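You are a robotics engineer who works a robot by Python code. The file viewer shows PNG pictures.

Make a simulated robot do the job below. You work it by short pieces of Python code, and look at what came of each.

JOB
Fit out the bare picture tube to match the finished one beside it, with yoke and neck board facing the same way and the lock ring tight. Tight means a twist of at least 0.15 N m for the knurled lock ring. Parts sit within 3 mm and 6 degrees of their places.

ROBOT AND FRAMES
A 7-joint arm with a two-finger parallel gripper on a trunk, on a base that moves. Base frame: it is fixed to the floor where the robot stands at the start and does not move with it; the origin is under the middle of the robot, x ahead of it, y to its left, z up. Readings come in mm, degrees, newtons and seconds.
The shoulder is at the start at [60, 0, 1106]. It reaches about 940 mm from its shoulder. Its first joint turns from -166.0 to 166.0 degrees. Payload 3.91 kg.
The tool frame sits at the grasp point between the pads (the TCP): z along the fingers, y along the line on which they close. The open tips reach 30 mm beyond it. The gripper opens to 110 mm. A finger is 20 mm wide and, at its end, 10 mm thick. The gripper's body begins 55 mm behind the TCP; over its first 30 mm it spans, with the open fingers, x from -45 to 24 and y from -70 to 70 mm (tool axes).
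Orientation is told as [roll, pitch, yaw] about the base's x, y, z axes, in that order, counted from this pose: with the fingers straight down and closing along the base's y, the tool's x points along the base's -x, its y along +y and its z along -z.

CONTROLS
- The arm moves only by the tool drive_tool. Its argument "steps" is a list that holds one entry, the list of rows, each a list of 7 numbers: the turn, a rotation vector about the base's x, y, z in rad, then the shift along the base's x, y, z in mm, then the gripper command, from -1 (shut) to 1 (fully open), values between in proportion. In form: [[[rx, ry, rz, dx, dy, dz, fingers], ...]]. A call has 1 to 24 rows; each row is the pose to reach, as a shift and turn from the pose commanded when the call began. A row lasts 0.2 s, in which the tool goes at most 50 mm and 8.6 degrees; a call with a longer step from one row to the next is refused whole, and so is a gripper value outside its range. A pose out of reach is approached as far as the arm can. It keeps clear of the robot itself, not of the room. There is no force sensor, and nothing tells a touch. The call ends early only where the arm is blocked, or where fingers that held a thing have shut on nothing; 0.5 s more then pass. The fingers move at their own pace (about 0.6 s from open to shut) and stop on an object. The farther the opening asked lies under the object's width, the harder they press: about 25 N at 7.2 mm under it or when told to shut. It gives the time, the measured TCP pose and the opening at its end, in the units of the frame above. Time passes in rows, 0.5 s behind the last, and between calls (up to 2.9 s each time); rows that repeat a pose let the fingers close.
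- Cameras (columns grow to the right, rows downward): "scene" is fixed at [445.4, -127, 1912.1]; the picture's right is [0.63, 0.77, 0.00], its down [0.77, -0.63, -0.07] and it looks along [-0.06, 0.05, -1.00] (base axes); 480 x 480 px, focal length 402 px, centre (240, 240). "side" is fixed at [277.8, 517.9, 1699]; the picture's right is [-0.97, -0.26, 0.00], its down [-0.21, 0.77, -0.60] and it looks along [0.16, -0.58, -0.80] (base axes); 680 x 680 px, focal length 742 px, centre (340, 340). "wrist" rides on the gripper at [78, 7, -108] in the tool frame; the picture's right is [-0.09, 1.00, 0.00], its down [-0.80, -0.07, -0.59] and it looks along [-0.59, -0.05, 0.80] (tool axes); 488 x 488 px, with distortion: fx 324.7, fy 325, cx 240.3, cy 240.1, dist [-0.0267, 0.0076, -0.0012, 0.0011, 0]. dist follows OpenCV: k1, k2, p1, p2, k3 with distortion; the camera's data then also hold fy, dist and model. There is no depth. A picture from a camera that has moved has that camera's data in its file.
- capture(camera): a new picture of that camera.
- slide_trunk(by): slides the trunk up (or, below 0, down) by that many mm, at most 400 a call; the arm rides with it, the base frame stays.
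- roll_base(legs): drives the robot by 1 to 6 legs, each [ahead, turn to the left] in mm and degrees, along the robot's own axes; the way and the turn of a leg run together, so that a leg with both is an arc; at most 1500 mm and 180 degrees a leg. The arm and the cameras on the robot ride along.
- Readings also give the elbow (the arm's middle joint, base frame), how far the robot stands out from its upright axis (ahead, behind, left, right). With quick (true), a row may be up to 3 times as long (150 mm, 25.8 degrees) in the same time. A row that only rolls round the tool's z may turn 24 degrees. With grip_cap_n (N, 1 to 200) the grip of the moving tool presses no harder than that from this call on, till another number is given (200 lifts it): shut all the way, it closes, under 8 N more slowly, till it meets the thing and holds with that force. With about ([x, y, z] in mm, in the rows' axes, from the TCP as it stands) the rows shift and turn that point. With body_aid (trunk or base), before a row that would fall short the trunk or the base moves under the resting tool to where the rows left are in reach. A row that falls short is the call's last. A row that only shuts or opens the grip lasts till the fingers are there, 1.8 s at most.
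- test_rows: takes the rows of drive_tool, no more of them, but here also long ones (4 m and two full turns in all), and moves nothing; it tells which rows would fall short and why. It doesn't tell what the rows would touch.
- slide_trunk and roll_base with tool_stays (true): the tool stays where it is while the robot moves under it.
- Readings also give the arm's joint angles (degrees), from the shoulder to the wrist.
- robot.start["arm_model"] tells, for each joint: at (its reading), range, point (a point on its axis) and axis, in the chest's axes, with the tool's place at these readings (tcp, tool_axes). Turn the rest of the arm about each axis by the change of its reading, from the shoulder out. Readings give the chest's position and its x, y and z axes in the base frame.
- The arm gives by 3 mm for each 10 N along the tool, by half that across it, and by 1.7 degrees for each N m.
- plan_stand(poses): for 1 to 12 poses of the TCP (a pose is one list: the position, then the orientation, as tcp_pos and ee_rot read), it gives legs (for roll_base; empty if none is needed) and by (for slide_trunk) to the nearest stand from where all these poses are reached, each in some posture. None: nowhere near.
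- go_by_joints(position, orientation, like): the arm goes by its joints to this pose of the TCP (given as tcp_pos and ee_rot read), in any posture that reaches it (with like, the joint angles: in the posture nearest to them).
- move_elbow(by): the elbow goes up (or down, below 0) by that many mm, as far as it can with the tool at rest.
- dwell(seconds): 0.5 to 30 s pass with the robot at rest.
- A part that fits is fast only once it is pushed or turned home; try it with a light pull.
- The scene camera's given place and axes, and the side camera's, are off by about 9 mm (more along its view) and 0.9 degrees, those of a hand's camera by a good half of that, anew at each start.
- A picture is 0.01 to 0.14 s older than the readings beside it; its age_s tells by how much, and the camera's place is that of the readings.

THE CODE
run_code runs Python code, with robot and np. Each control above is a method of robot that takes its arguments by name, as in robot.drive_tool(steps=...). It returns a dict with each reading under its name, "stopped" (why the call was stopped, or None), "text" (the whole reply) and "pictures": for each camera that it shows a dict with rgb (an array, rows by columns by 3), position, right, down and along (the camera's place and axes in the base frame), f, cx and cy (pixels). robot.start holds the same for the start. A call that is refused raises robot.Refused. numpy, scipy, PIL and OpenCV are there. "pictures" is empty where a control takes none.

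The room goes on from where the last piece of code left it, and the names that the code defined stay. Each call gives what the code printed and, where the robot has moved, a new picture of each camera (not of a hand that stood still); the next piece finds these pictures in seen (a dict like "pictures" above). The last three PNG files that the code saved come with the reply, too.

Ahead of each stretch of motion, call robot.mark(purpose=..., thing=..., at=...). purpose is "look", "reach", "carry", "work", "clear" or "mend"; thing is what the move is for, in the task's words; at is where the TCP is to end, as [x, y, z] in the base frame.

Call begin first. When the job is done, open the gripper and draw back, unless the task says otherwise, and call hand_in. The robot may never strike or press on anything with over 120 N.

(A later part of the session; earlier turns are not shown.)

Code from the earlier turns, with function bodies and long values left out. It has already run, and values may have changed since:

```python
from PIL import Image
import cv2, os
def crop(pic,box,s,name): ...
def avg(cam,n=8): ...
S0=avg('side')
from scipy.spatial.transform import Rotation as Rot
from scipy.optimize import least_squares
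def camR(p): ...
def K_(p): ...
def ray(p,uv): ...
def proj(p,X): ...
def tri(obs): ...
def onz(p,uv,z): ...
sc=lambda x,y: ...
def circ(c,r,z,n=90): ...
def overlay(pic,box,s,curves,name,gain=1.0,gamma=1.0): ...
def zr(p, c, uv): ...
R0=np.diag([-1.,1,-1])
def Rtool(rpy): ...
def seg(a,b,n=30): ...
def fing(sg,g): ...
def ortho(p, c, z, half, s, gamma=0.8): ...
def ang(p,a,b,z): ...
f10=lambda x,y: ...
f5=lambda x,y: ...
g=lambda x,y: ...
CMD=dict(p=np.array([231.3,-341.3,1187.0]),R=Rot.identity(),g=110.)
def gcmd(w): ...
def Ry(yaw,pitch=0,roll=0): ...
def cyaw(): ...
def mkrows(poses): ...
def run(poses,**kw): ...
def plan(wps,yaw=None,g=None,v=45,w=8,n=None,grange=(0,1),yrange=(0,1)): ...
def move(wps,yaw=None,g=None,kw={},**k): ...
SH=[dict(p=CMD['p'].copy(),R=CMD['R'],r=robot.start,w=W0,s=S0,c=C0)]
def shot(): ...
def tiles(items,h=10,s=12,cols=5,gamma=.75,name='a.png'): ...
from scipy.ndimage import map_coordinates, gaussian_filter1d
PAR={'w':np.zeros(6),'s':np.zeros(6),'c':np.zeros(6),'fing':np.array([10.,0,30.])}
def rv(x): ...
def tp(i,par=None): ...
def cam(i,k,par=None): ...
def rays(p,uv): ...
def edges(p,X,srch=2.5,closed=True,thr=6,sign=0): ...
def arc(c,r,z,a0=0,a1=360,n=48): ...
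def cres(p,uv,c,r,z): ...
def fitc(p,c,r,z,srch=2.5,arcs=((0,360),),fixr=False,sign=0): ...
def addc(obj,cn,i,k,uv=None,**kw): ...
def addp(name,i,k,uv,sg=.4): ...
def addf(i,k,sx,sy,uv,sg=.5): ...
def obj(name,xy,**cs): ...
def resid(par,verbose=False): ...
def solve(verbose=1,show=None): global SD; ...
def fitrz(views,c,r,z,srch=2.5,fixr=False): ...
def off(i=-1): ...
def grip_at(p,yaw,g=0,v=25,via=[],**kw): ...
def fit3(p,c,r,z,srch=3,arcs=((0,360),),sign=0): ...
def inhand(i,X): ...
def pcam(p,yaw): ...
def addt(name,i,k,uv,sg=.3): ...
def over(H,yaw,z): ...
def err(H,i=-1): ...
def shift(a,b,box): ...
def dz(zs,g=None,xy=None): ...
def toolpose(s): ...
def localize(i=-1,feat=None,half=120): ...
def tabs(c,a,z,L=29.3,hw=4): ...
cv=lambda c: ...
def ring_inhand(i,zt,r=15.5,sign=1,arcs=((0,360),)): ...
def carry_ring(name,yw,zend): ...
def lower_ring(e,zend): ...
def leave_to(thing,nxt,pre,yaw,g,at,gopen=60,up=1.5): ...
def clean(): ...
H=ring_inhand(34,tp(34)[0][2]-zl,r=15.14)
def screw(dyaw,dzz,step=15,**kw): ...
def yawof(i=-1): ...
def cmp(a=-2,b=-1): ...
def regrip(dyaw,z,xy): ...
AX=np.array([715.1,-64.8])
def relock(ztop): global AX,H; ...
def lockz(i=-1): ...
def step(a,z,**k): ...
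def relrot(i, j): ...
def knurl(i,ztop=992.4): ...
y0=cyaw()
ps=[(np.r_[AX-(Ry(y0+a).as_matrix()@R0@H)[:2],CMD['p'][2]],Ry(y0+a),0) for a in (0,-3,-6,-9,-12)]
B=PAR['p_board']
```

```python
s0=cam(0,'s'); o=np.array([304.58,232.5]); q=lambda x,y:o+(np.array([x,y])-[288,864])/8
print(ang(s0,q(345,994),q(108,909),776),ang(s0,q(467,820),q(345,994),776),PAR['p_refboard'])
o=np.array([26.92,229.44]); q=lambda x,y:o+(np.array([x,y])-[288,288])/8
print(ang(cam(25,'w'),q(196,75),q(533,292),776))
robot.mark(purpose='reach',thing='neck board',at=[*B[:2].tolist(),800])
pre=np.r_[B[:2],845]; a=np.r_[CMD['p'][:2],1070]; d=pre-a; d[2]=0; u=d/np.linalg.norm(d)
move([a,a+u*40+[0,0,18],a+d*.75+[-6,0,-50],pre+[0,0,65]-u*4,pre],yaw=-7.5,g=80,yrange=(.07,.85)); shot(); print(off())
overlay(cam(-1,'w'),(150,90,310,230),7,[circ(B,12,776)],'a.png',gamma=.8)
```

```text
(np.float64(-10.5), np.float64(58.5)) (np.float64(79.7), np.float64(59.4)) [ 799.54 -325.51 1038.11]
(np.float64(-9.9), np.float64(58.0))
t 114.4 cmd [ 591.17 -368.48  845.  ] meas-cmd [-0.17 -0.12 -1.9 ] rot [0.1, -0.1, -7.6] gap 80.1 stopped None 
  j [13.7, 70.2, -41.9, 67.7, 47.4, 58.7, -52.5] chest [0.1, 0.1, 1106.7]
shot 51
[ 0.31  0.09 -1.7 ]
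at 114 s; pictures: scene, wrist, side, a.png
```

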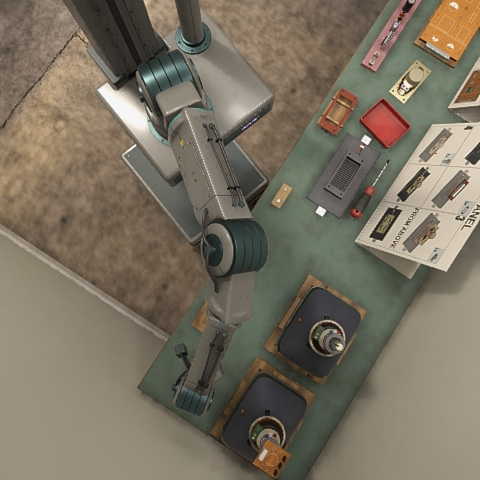

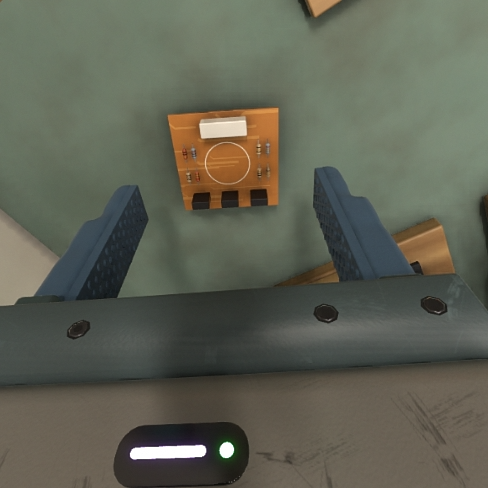

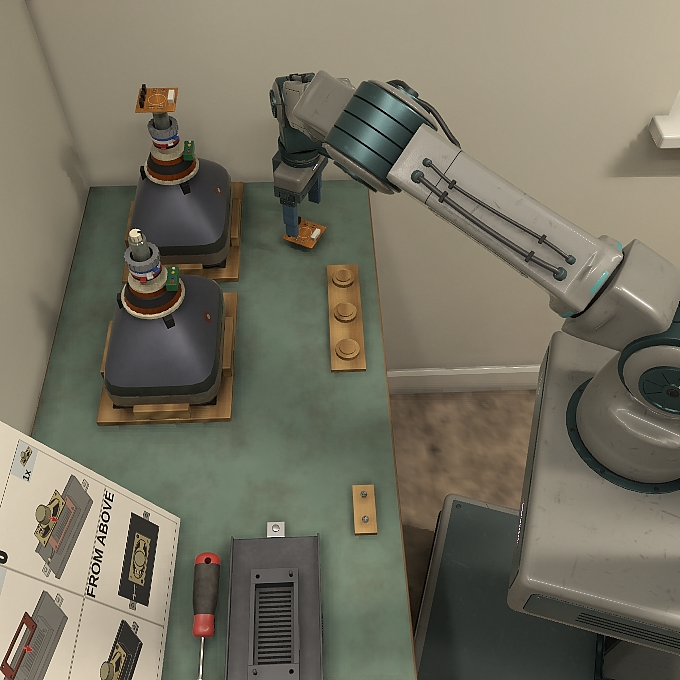

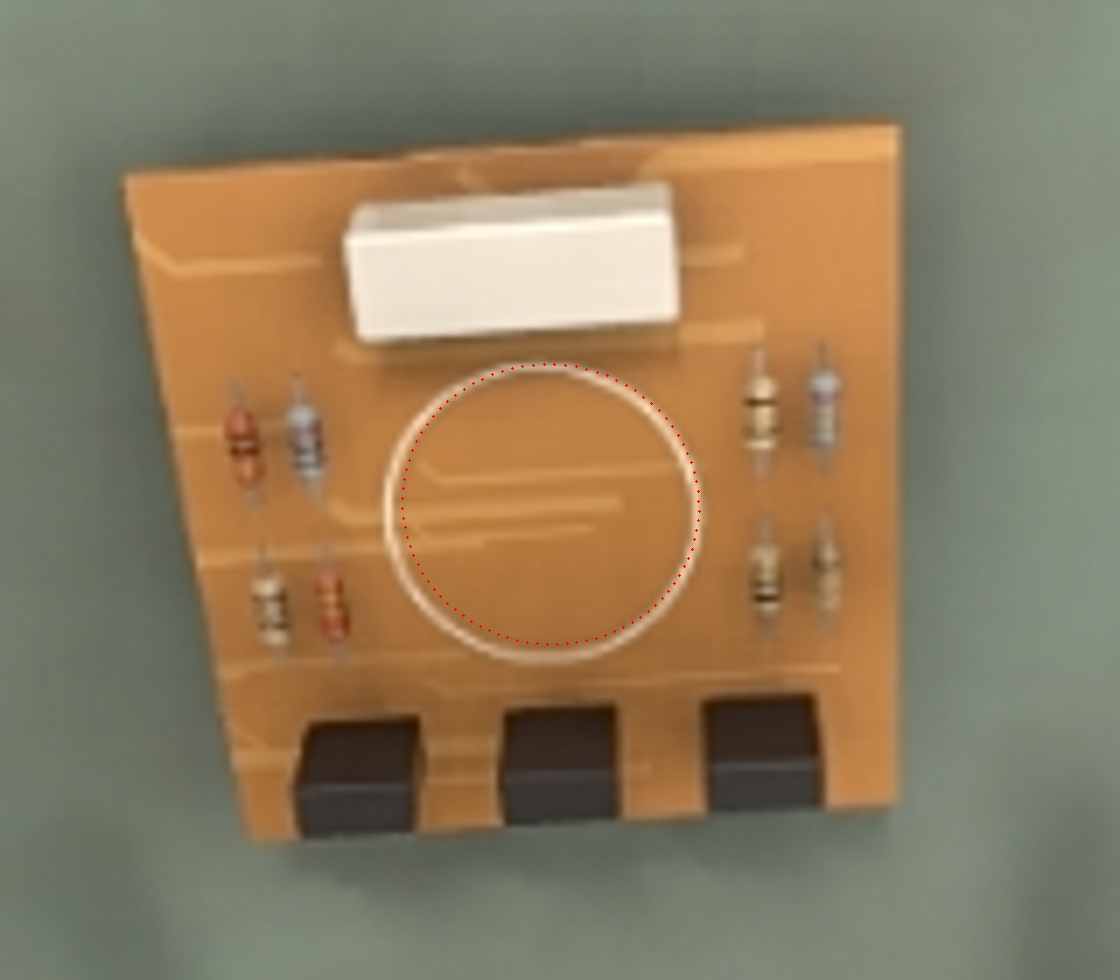

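```python
w7=lambda x,y:(150+x/7,90+y/7)
qs=lambda x,y:np.array([304.58,232.5])+(np.array([x,y])-[288,864])/8
q25=lambda x,y:np.array([26.92,229.44])+(np.array([x,y])-[288,288])/8
q0=lambda x,y:np.array([240.84,259.96])+(np.array([x,y])-[864,864])/8
for n,a,b,c,d in [('cA',(124,176),(467,819),None,(752,767)),('cB',(903,124),(346,991),(196,77),(988,778)),('cC',(899,806),(108,907),(533,292),(969,951)),('cD',(250,841),None,(373,482),(747,944))]:
    addp(n,51,'w',w7(*a),.3)
    if b: addp(n,0,'s',qs(*b),.5)
    if c: addp(n,25,'w',q25(*c),.5)
    addp(n,0,'w',q0(*d),.5)
addp('p_board',25,'w',q25(290,289),.3); addp('p_board',51,'w',w7(545,519),.4)
clean(); solve(show=['w','neck','key','shot51','cA','cB','cC','cD','p_board','p_refboard']); N=PAR['neck']
C=np.array([PAR[k] for k in('cA','cB','cC','cD')]); print(C.mean(0))
zb=C[:,2].mean(); C=np.array([onz(cam(51,'w'),w7(*a),zb) for a in[(124,176),(903,124),(899,806),(250,841)]])
ex=(C[2]+C[3]-C[0]-C[1])/2; ey=(C[1]+C[2]-C[0]-C[3])/2
yb=(np.degrees(np.arctan2(ex[1],ex[0]))+np.degrees(np.arctan2(ey[1],ey[0]))-90)/2
print(C.mean(0),np.linalg.norm(ex),np.linalg.norm(ey),yb,off())
```

```text
('c', 0, 'c', 'yoke') bore [-0.43  0.11]
('c', 0, 'c', 'red') bore [-0.47  0.22]
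('c', 0, 'w', 'red') bore [0.34 0.15]
('c', 0, 'c', 'blue') bore [-0.41  0.26]
('f', 1, 'w', (1, -1))  [-0.5  -0.03]
('f', 1, 'w', (-1, -1))  [0.48 0.88]
('p', 5, 'w', 'key')  [-0.29  0.37]
('c', 10, 'w', 'neck') top [-0.38  0.11]
('c', 5, 'w', 'neck') top [0.21 0.51]
('c', 20, 'w', 'yk') disc [0.09 0.45]
('p', 0, 'w', 'cC')  [-0.67  0.13]
cost 123.87034868211806
w [-4.29  5.83  1.28 -0.17 -0.23  0.7 ] +- [0.3  0.15 0.59 0.04 0.06 0.05]
p_board [ 591.73 -368.96  775.48] +- [0.44 0.39 0.93]
p_refboard [ 799.84 -325.57 1038.04] +- [0.93 1.16 1.49]
neck [714.65 -64.1 ] +- [0.21 0.17]
neck.top [   7.49 1031.92] +- [0.12 0.58]
key [ 711.68  -65.19 1032.9 ] +- [0.21 0.16 0.57]
shot51 [-0.28  0.19  0.05  0.    0.01  0.01] +- [0.34 0.31 0.38 0.07 0.07 0.07]
cA [ 558.3  -392.99  774.62] +- [0.54 0.57 1.63]
cB [ 568.11 -335.6   774.9 ] +- [0.41 0.34 0.98]
cC [ 625.38 -345.29  775.19] +- [0.52 0.36 0.96]
cD [ 614.97 -402.25  776.11] +- [0.59 0.5  1.11]
[ 591.69 -369.03  775.21]
[ 591.75 -369.07  775.21] 58.08928086907768 58.01955128746444 -9.721707270381401 [ 0.04  0.27 -1.65]
at 114 s; pictures: none, as the robot has not moved
```

```python
grip_at(np.r_[C.mean(0)[:2],799.4]-off(),-9.7); shot(); print(off())
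overlay(cam(-1,'w'),(140,110,320,270),6,[circ(C.mean(0),12.7,zb)],'a.png',gamma=.8)
overlay(cam(-1,'s'),(270,190,340,270),10,[],'b.png',gamma=.7)
```

```text
t 116.2 cmd [ 591.72 -369.34  801.05] meas-cmd [ 0.58 -1.56 -0.25] rot [-0.1, 0.0, -9.5] gap 56.9 stopped None 
  j [15.1, 74.4, -40.1, 65.6, 48.4, 56.0, -50.7] chest [-0.0, 0.1, 1106.7]
shot 52
[-0.94 -1.1  -0.43]
at 116 s; pictures: scene, wrist, side, a.png, b.png
```

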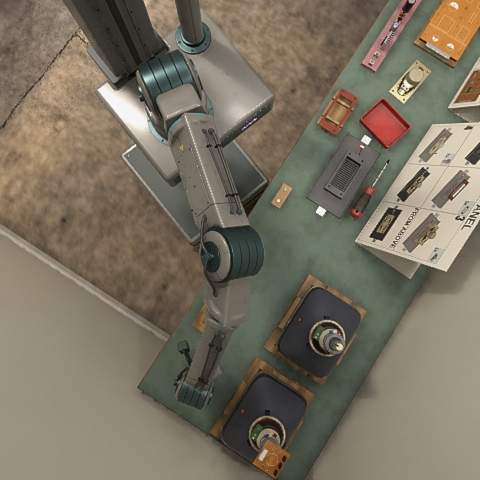

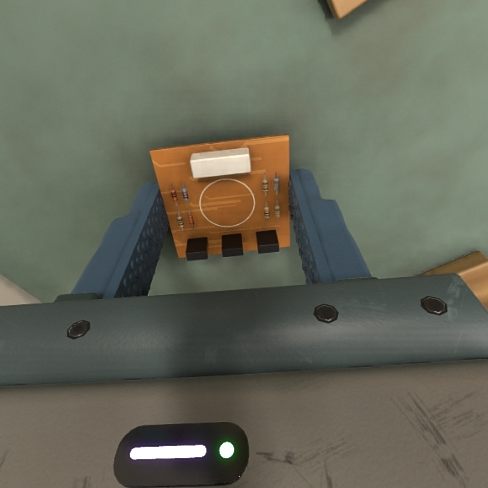

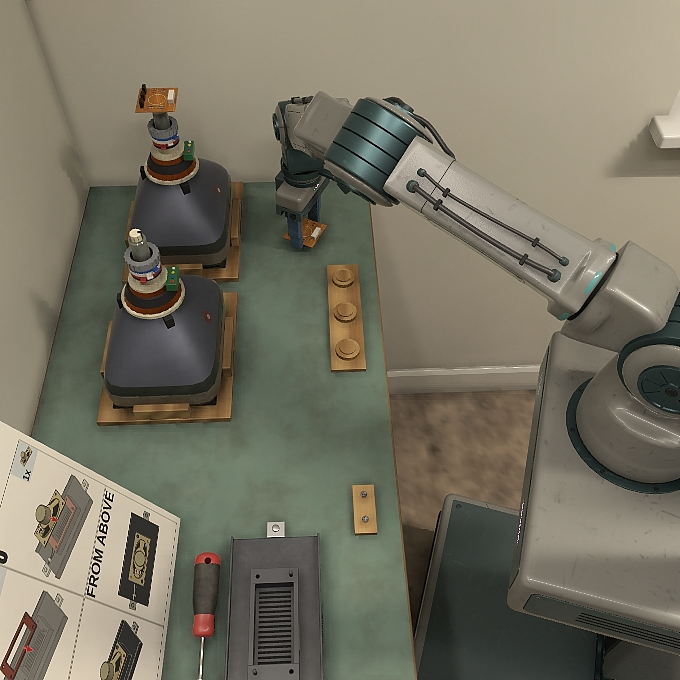

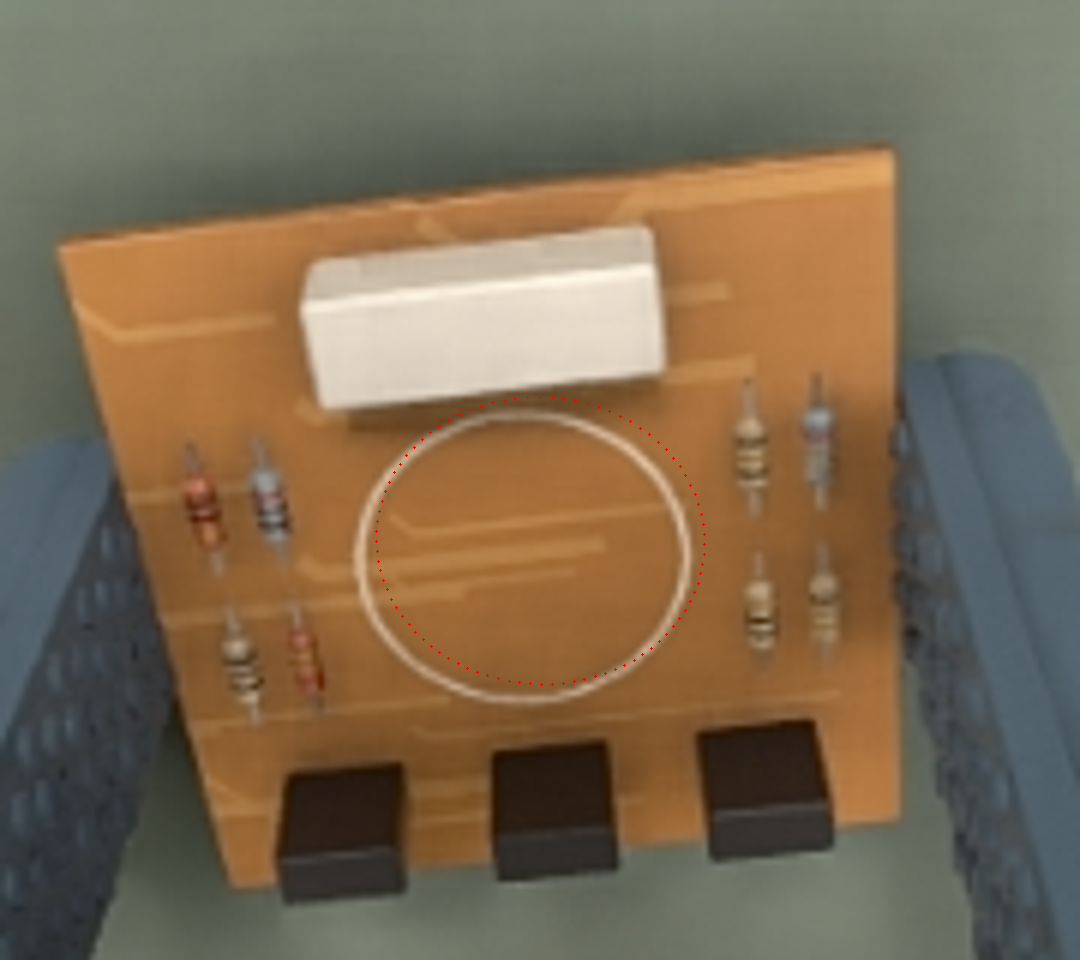

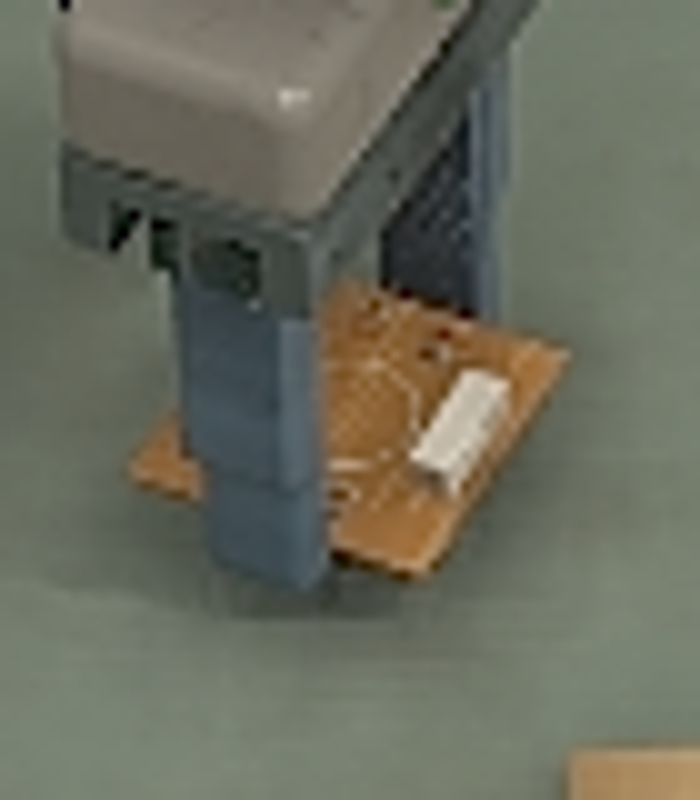

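```python
def boardpose(p,c,yaw,srch=4,sides=None,sig=None,half=29.0):
    # returns centre of the top face and rotation (rotvec deg about base axes, after yaw)
    sides=sides or [((-1,-.9),(-1,.9)),((-.9,-1),(.9,-1)),((-.9,1),(.9,1)),((1,-.42),(1,-.27)),((1,.22),(1,.38)),((1,.84),(1,.96))]
    x=np.zeros(6); Rb=Ry(yaw).as_matrix()
    P3=lambda x,a:np.array(c)+x[:3]+rv(x[3:])@Rb@np.array([a[0]*half,a[1]*half,0])
    for sr in (srch,1.5,1.2):
        E=[edges(p,seg(P3(x,a),P3(x,b),max(4,int(np.hypot(a[0]-b[0],a[1]-b[1])*16))),sr,closed=False) for a,b in sides]
        def f(x):
            out=[x/np.array(sig or [3,3,3,1,1,3])*.3]
            for (a,b),e in zip(sides,E):
                u,v=proj(p,[P3(x,a),P3(x,b)]); n=np.array([v[1]-u[1],u[0]-v[0]]); out.append((e-u)@n/np.linalg.norm(n))
            return np.concatenate(out)
        s=least_squares(f,x,loss='soft_l1',f_scale=.3); x=s.x
    return np.array(c)+x[:3],x[3:],np.median(abs(s.fun))
t,R=tp(-1); c,rot,m=boardpose(cam(-1,'w'),t+R@[-2,0,25],SH[-1]['r']['ee_rot'][2]); print(inhand(-1,c),rot,m)
w6=lambda x,y:(140+x/6,110+y/6)
Cc=np.array([onz(cam(-1,'w'),w6(*a),zb) for a in[(58,248),(896,149),(903,818),(232,890)]]); print([inhand(-1,a) for a in Cc],inhand(-1,Cc.mean(0)))
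```

```text
[-1.33  0.04 24.69] [-2.11 -0.02 -0.11] 0.11719626544513315
[array([ 26.72, -29.41,  25.39]), array([27.69, 29.23, 25.41]), array([-30.19,  29.22,  25.44]), array([-32.17, -29.66,  25.42])] [-1.99 -0.15 25.41]
at 116 s; pictures: none, as the robot has not moved
```

```python
def board_inhand(i,H0,Q0):
    t,R=tp(i); Rb=Rot.from_matrix(R@R0)*Q0; yw=Rb.as_euler('xyz',degrees=True)[2]
    c,rot,m=boardpose(cam(i,'w'),t+R@H0,yw,sig=[5,5,5,5,5,5])
    Q=Rot.from_matrix(R@R0).inv()*Rot.from_matrix(rv(rot))*Ry(yw); h=inhand(i,c)
    print('board',c,'tilt',rot,'yaw',round(yw+rot[2],2),'| in hand',h,np.degrees(Q.as_rotvec()),round(m,2)); return h,Q
H,Q=board_inhand(-1,np.array([-1.4,0,24.7]),Rot.identity())
print('key dir',np.degrees(np.arctan2(*(N-PAR['key'][:2])[::-1])), 'cradle',np.degrees(np.arctan2(*(PAR['b2']-PAR['b1'])[1::-1]))-90)
qv=Q.as_rotvec()*[1,0,1]; Rh=Ry(18)*Rot.from_rotvec(-qv)
T=np.r_[N,1054]-Rh.as_matrix()@R0@H-np.array([0,1.0,0])
robot.mark(purpose='carry',thing='neck board',at=(T+[0,1,-16]).tolist())
d=T-CMD['p']; d[2]=0; u=d/np.linalg.norm(d)
ps,_=plan([CMD['p']+[0,0,50],np.r_[(CMD['p']+d*.3)[:2],1030],T-u*45+[0,0,42],T+[0,0,22],T],yaw=18,v=40,yrange=(.1,.85))
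ps=[(p,R*Rot.from_rotvec(-qv*np.clip((i-2)/(len(ps)-7),0,1)),g) for i,(p,R,g) in enumerate(ps)]
run(ps); CMD['yaw']=18; shot(); localize(feat=[('yk','rim',[(115,280)])])
H,Q=board_inhand(-1,H,Q); err(H)
overlay(cam(-1,'w'),(130,0,330,270),4,[circ(N,7.5,1032),circ(PAR['yk'],*PAR['yk.rim']),np.array([PAR['ew'],PAR['er'],PAR['p_anode']])],'a.png',gamma=.7)
overlay(cam(-1,'s'),(90,180,180,290),9,[circ(N,7.5,1032),circ(N,12.7,tp(-1)[0][2]-H[2])],'b.png',gamma=.7)
```

```text
board [ 592.11 -370.61  775.94] tilt [-2.18 -0.   -0.13] yaw -9.62 | in hand [-1.33  0.04 24.68] [-2.17 -0.33 -0.13] 0.12
key dir 20.13938977433435 cradle 17.892569100898683
t 120.1 cmd [ 713.69  -66.44 1078.67] meas-cmd [ 1.41 -0.16  0.23] rot [2.3, 0.0, 18.3] gap 56.9 stopped None 
  j [-11.8, 54.8, -43.6, 54.3, 36.4, 83.2, -41.0] chest [0.1, 0.1, 1106.5]
shot 53
yk rim [ 0.18 -0.54 -0.24] 22 0.14
corr [-0.31  0.43  0.08  0.01  0.01  0.  ] off [ 1.36  0.82 -0.15]
board [ 715.9   -64.24 1053.89] tilt [ 0.3  -0.57  0.01] yaw 18.07 | in hand [-1.22  0.09 24.65] [-2.14 -0.58 -0.12] 0.14
part at [ 715.9   -64.24 1053.89] off axis [ 1.25 -0.14]
at 120 s; pictures: scene, wrist, side, a.png, b.png
```

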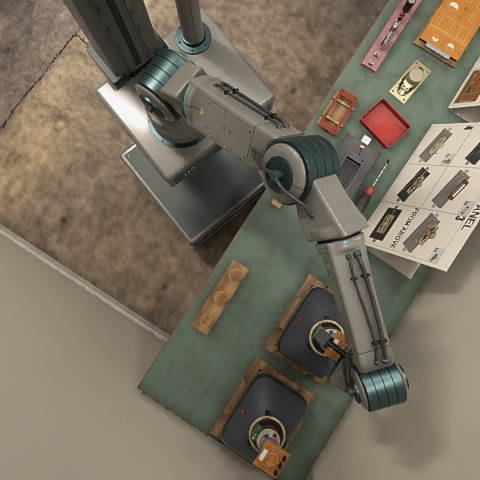

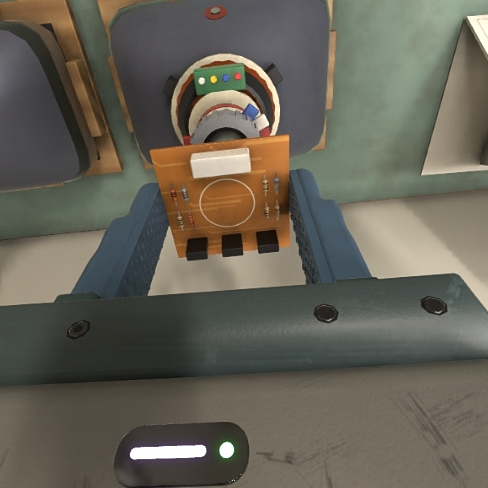

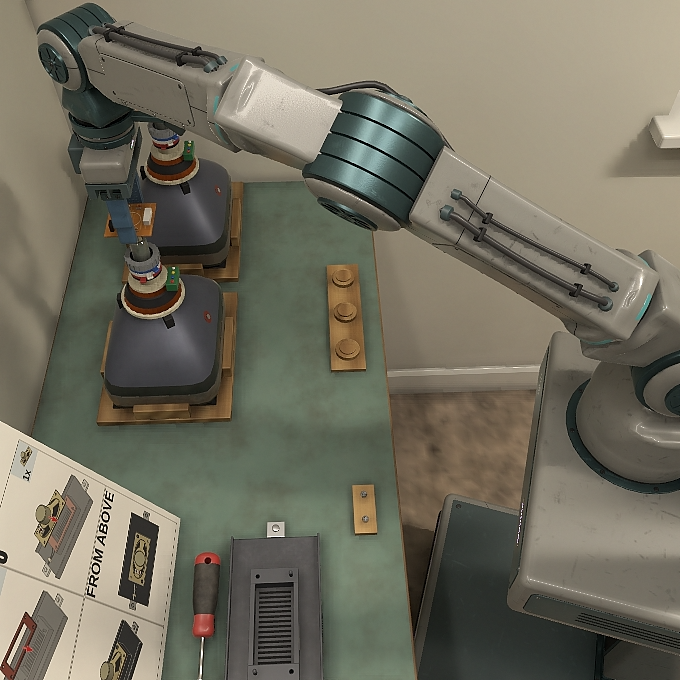

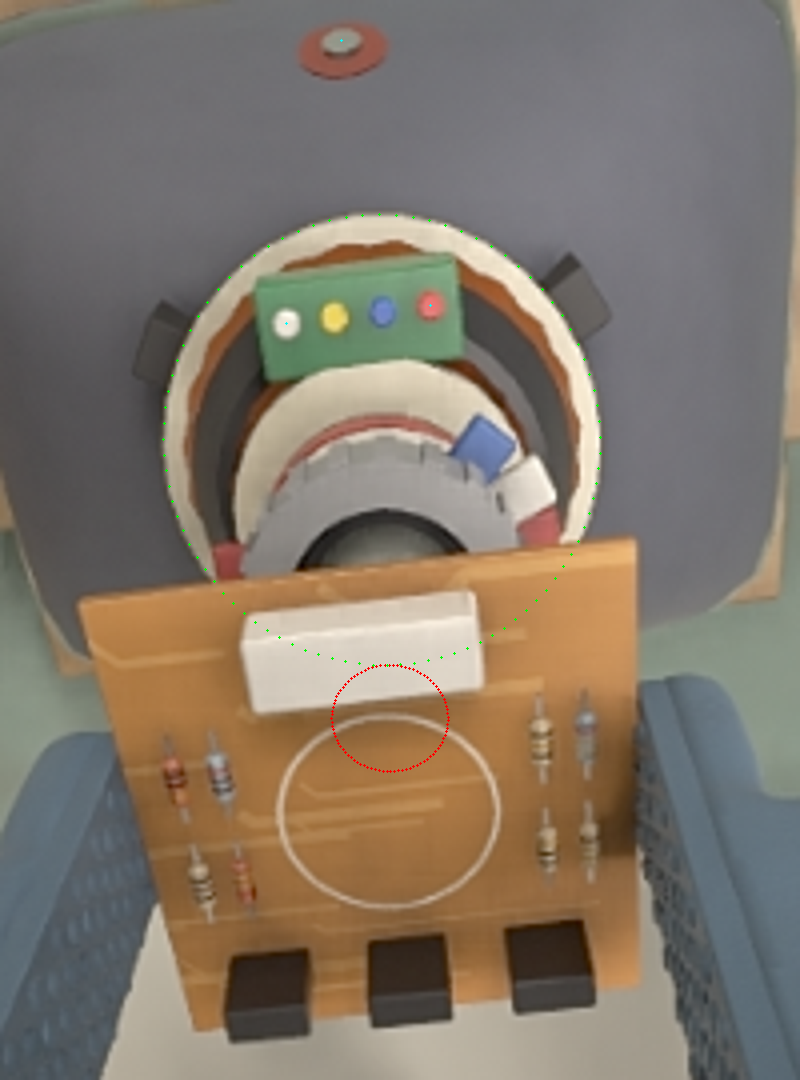

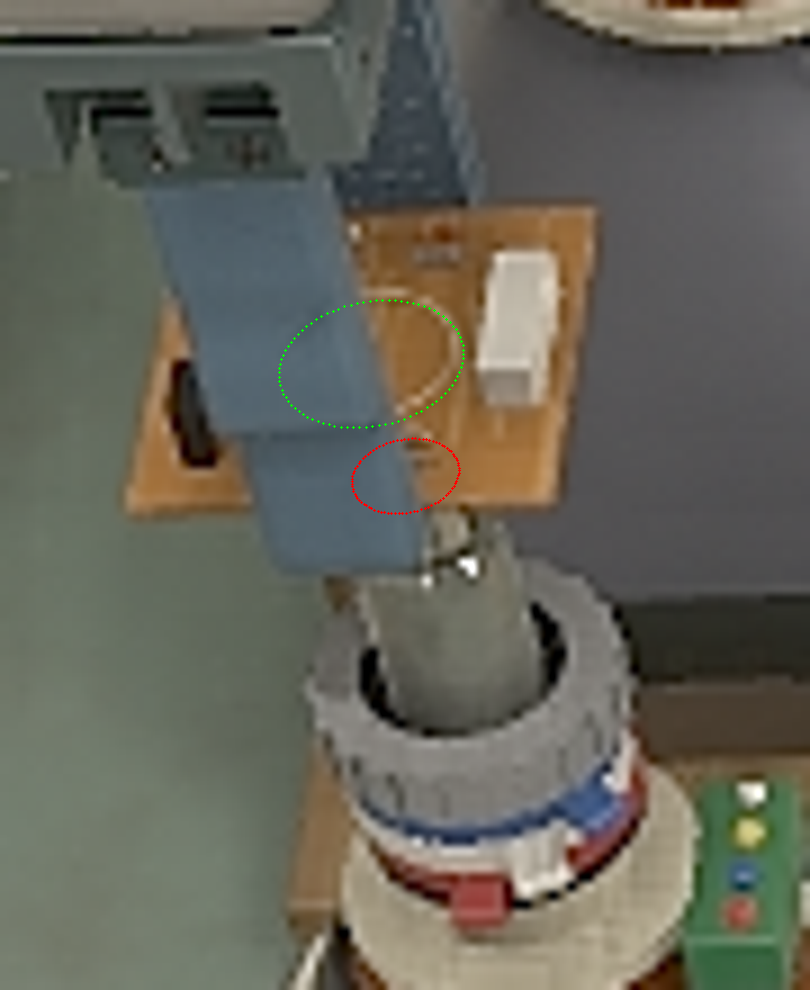

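```python
s=cam(-1,'s'); v=N-s['position'][:2]; v/=np.linalg.norm(v); lat=np.array([-v[1],v[0]]); print('lateral dir',lat)
c,rot,m=boardpose(s,[715.9,-64.2,1055.5],18,srch=2,sides=[((-1,-.9),(-1,.9)),((-.9,-1),(-.1,-1)),((-.9,1),(-.45,1)),((.5,1),(.9,1)),((1,.3),(1,.9))],sig=[3,3,.01,.01,.01,3]); print(c,rot,m,(c[:2]-N)@lat,(c[:2]-N)@v)
s51=cam(51,'s')
for r_,z_,arcs,sg in [(7.0,1032.6,[(-120,150)],-1),(15.15,993.85,[(0,250)],1)]:
    x,_,sd=fitc(s51,N,r_,z_,1.5,arcs,sign=sg); print(x,(x[:2]-N)@lat,(x[:2]-N)@v)
print('wrist says',np.array([1.25,-.14])@lat)
s0=cam(0,'s'); refc=PAR['p_refboard'][:2]
c,rot,m=boardpose(s0,np.r_[refc,1038],18,srch=2,sides=[((-1,-.9),(-1,.9)),((-.9,-1),(.5,-1)),((-.9,1),(.9,1)),((1,.3),(1,.9))],sig=[3,3,.01,.01,.01,3]); print('ref board',c,rot,m)
x,_,sd=fitc(s0,refc,15.15,993.85,1.5,[(0,250)],sign=1); print('ref lock',x)
```

```text
lateral dir [0.8  0.59]
[ 714.84  -64.09 1055.5 ] [-0.   -0.   -0.61] 0.19292917335736218 0.1639731663933653 0.10850956753788223
[714.17 -63.46   7.55] -0.009453519861928794 -0.7984134024380753
[714.54 -63.9   14.98] 0.03064993582732273 -0.22312069668907708
wrist says 0.921993172111211
ref board [ 798.7  -324.29 1038.  ] [-0.   -0.    0.16] 0.305105176631023
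ref lock [ 799.89 -326.06   15.18]
at 120 s; pictures: none, as the robot has not moved
```

```python
run(dz([1077,1074.5,1072.5,1070.5,1068.7],xy=CMD['p'][:2]+[-.75,.25])); shot(); localize(feat=[('yk','rim',[(120,275)])])
H,Q=board_inhand(-1,H,Q); err(H)
overlay(cam(-1,'s'),(90,180,180,290),9,[],'b.png',gamma=.7)
```

```text
t 121.4 cmd [ 712.94  -66.19 1068.7 ] meas-cmd [0.66 0.29 1.3 ] rot [2.2, -0.2, 18.2] gap 56.9 stopped None 
  j [-12.2, 54.8, -43.3, 55.9, 36.5, 81.6, -41.6] chest [-0.0, 0.4, 1106.5]
shot 54
yk rim [-1.11 -0.21 -0.5 ] 20 0.19
corr [ 0.52  0.1   0.28  0.   -0.01 -0.  ] off [0.9  0.6  0.81]
board [ 714.74  -64.19 1044.95] tilt [ 0.42 -0.95  0.07] yaw 18.23 | in hand [-1.2   0.1  24.59] [-2.13 -0.82 -0.04] 0.12
part at [ 714.74  -64.19 1044.95] off axis [ 0.09 -0.09]
at 121 s; pictures: scene, wrist, side, b.png
```

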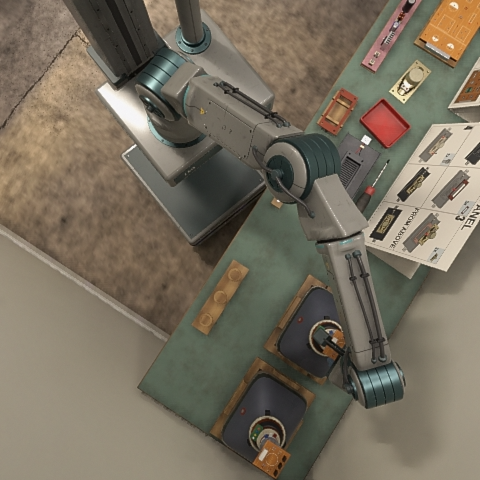

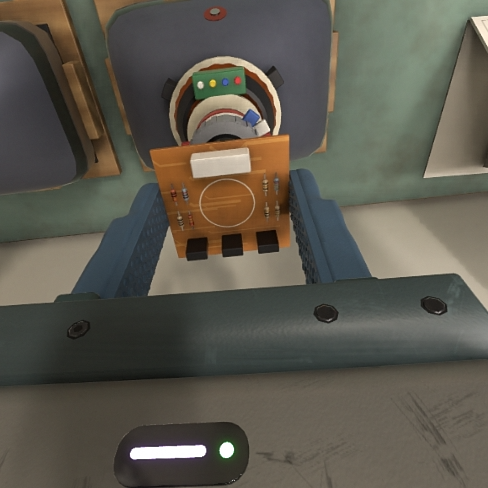

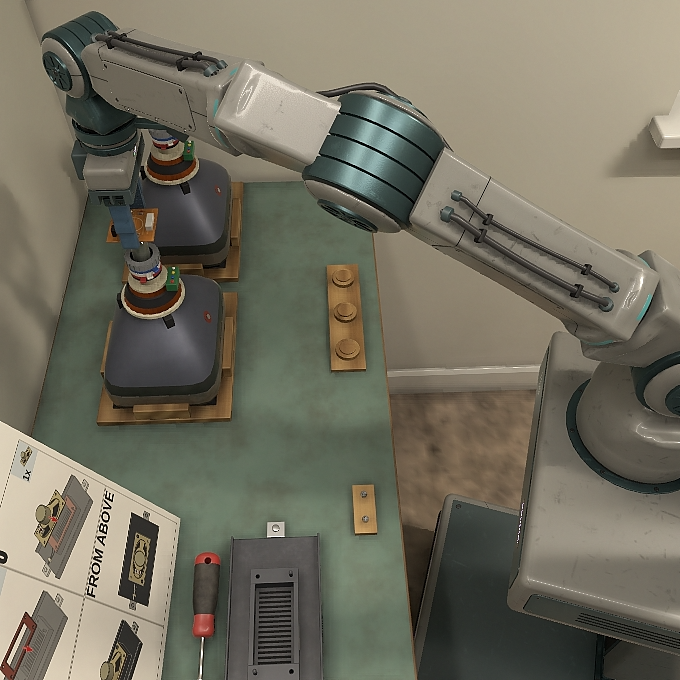

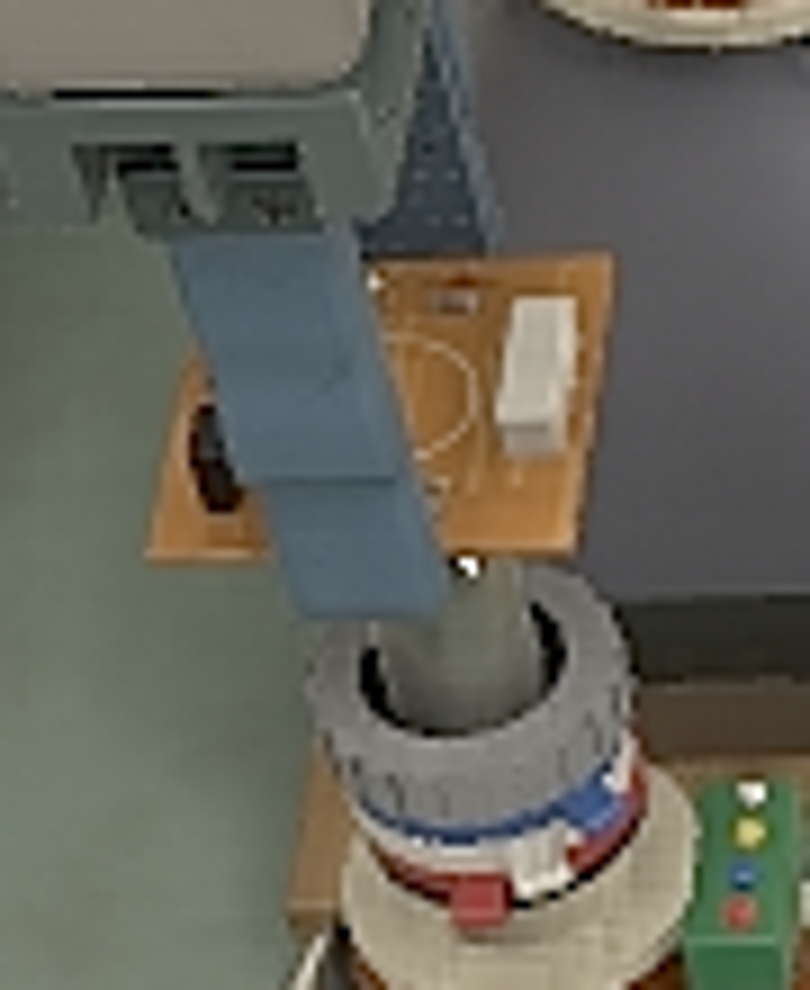

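```python
robot.mark(purpose='work',thing='neck board',at=[713.8,-65.5,1062])
run(dz([1066,1063.5,1061,1059,1057])); shot(); localize(feat=[('yk','rim',[(120,275)])])
H,Q=board_inhand(-1,H,Q); err(H)
overlay(cam(-1,'s'),(90,190,180,300),9,[circ(N,12.7,1038)],'a.png',gamma=.7)
overlay(cam(0,'s'),(115,70,205,180),9,[circ(refc,12.7,1038)],'b.png',gamma=.7)
```

```text
t 122.8 cmd [ 712.94  -66.19 1057.  ] meas-cmd [0.76 0.19 3.7 ] rot [2.2, -0.5, 18.3] gap 56.9 stopped None 
  j [-12.2, 55.0, -43.0, 56.8, 36.7, 80.4, -41.9] chest [-0.7, 0.9, 1107.3]
shot 55
yk rim [-0.35  0.3  -0.5 ] 20 0.2
corr [-0.1  -0.36  0.15 -0.01  0.   -0.  ] off [0.71 0.45 4.24]
board [ 714.64  -64.28 1036.69] tilt [ 0.6  -1.33 -0.01] yaw 18.17 | in hand [-1.16  0.1  24.59] [-2.13 -0.88 -0.05] 0.14
part at [ 714.64  -64.28 1036.69] off axis [-0.01 -0.18]
at 123 s; pictures: scene, wrist, side, a.png, b.png
```

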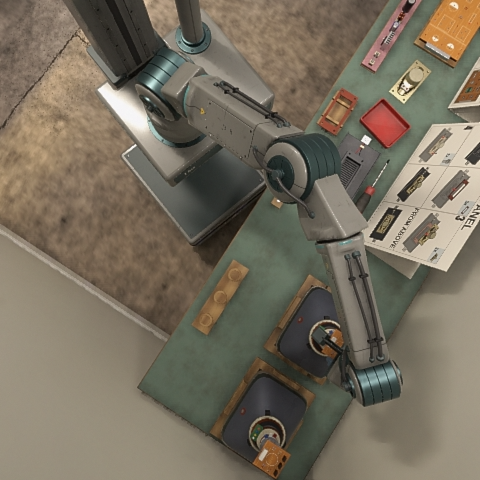

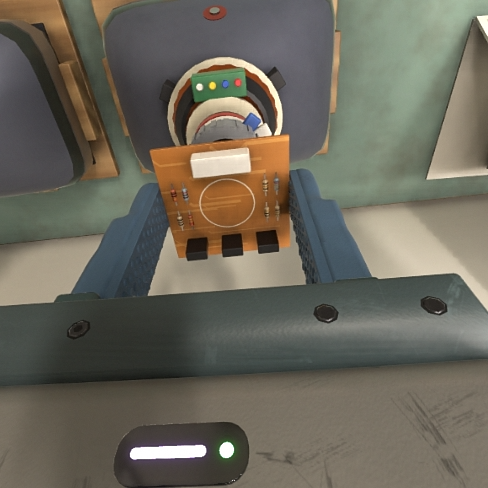

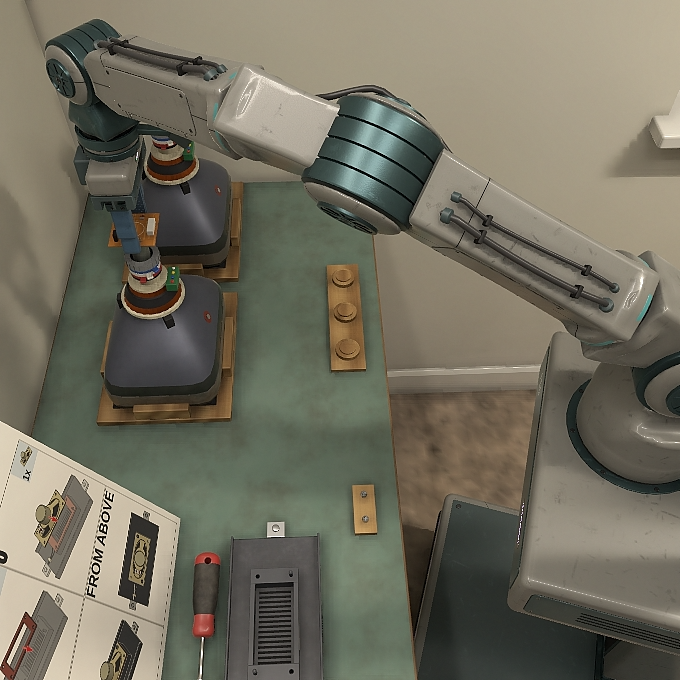

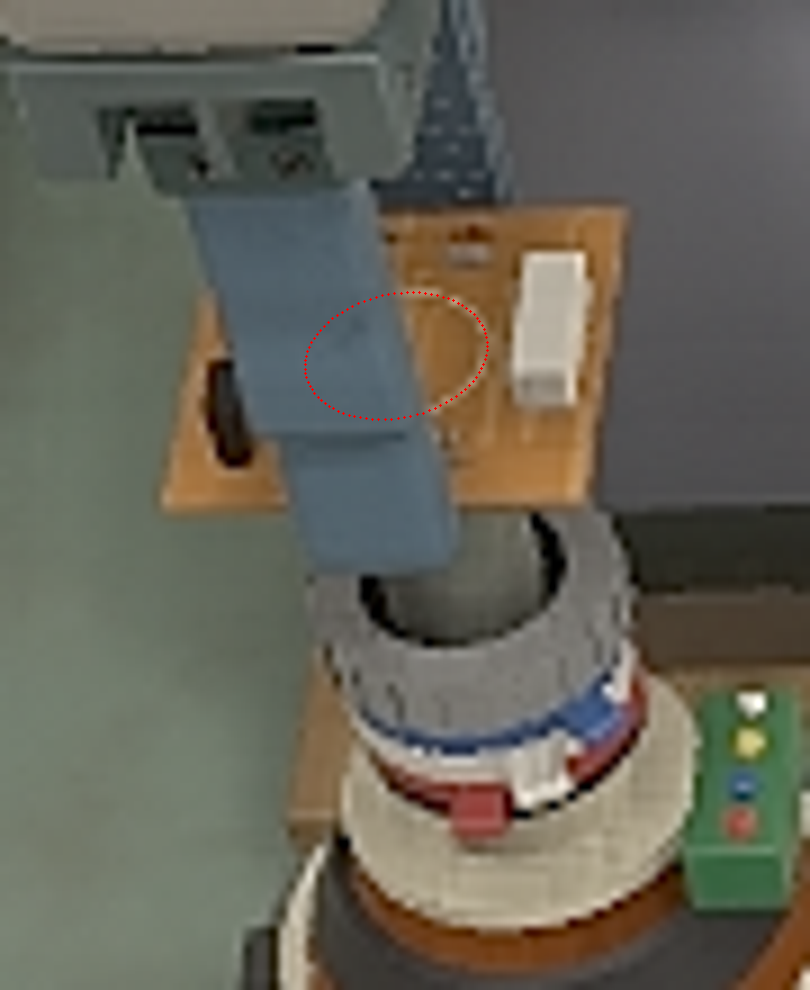

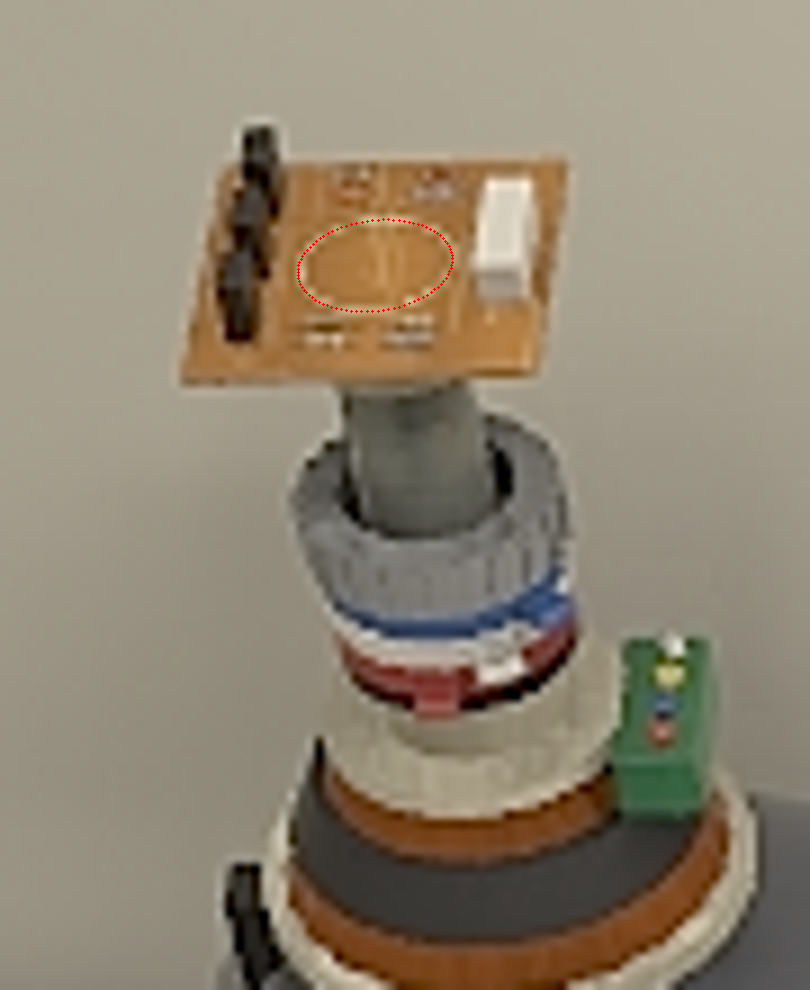

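```python
run(dz([1055.3,1055.3,1059.5,1063.5])); shot(); print(off())
H,Q=board_inhand(-1,H,Q)
print(shift(SH[-2]['s'],SH[-1]['s'],(143,210,163,250)),shift(SH[-2]['w'],SH[-1]['w'],(185,60,265,130)))
```

```text
t 123.8 cmd [ 712.94  -66.19 1063.5 ] meas-cmd [ 0.96  0.29 -2.8 ] rot [2.2, -0.1, 18.2] gap 56.9 stopped None 
  j [-12.2, 55.0, -42.9, 56.6, 36.4, 80.7, -41.7] chest [0.5, 0.5, 1106.3]
shot 56
[ 0.71  0.34 -2.36]
board [ 714.47  -64.46 1036.62] tilt [ 0.33 -1.08  0.03] yaw 18.13 | in hand [-1.12  0.12 24.55] [-2.23 -0.92 -0.02] 0.16
(array([-0.09, -0.04], dtype=float32), 0.997) (array([0.04, 0.73], dtype=float32), 0.996)
at 124 s; pictures: scene, wrist, side
```

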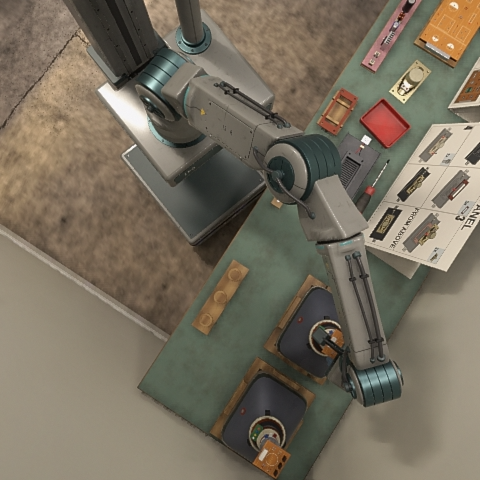

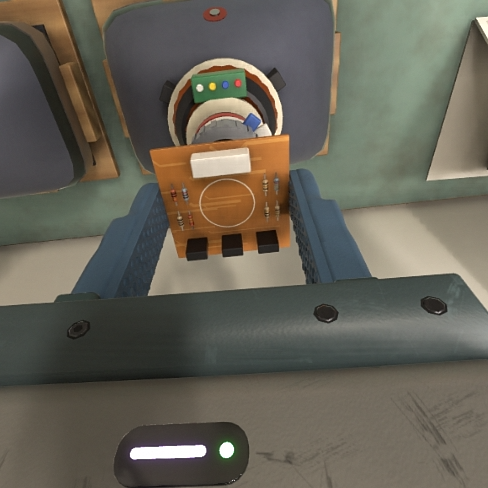

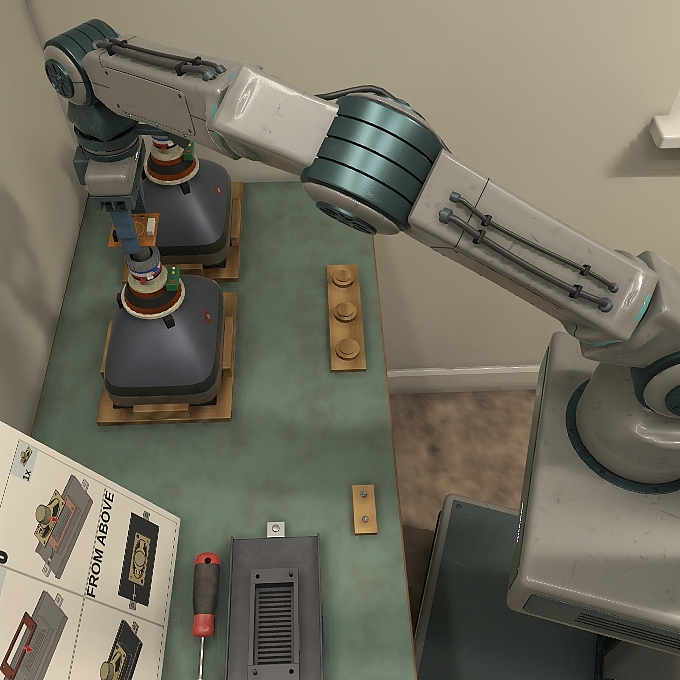

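```python
robot.mark(purpose='clear',thing='neck board',at=[600,-100,1200])
ps=dz([1062],g=84)+dz([1072,1100],g=90)+[(np.array([703,-69,1135]),Ry(17,0,1.4),100),(np.array([675,-78,1167]),Ry(15,0,.7),110),(np.array([638,-89,1188]),Ry(13),110),(np.array([610,-97,1197]),Ry(11),110),(np.array([600,-100,1200]),Ry(10),110)]
run(ps); CMD['yaw']=10; shot()
s=cam(-1,'s')
sd_=[((-1,-.9),(-1,.9)),((-.9,-1),(.5,-1)),((-.9,1),(.9,1)),((1,.3),(1,.9))]
for nm,c0_ in (('new',N),('ref',refc)):
    c,rot,m=boardpose(s,np.r_[c0_,1038],18,srch=2,sides=sd_,sig=[3,3,.01,.01,.01,3]); print(nm,'board',c[:2]-c0_,18+rot[2],'rim',fitrz([(s,[(40,180)])],c0_,44,909,fixr=True),'lock',fitrz([(s,[(50,190)])],c0_,15.15,994,fixr=True,srch=1.5))
crop(SH[-1]['s'],(95,70,245,335),4,'a.png')
D_=np.abs(SH[-1]['s']['rgb']/SH[-1]['s']['rgb'][430:,:400].mean()-S0['rgb']/S0['rgb'][430:,:400].mean()).mean(2); Image.fromarray(np.clip(D_*400,0,255).astype(np.uint8)).save('b.png')
```

```text
t 125.9 cmd [ 600. -100. 1200.] meas-cmd [-1.8  0.8 -0.1] rot [-0.1, 0.1, 10.1] gap 109.8 stopped None 
  j [-21.7, 33.3, -52.5, 75.6, 25.8, 83.3, -39.0] chest [0.1, 0.3, 1106.5]
shot 57
new board [-0.4  0.1] 17.74516049846883 rim (array([ 44.  , 910.27]), 0.14) lock (array([ 15.15, 993.83]), 0.11)
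ref board [0.32 1.29] 20.998031950934234 rim (array([ 44. , 909.8]), 0.14) lock (array([ 15.15, 994.11]), 0.14)
at 126 s; pictures: scene, wrist, side, a.png, b.png
```

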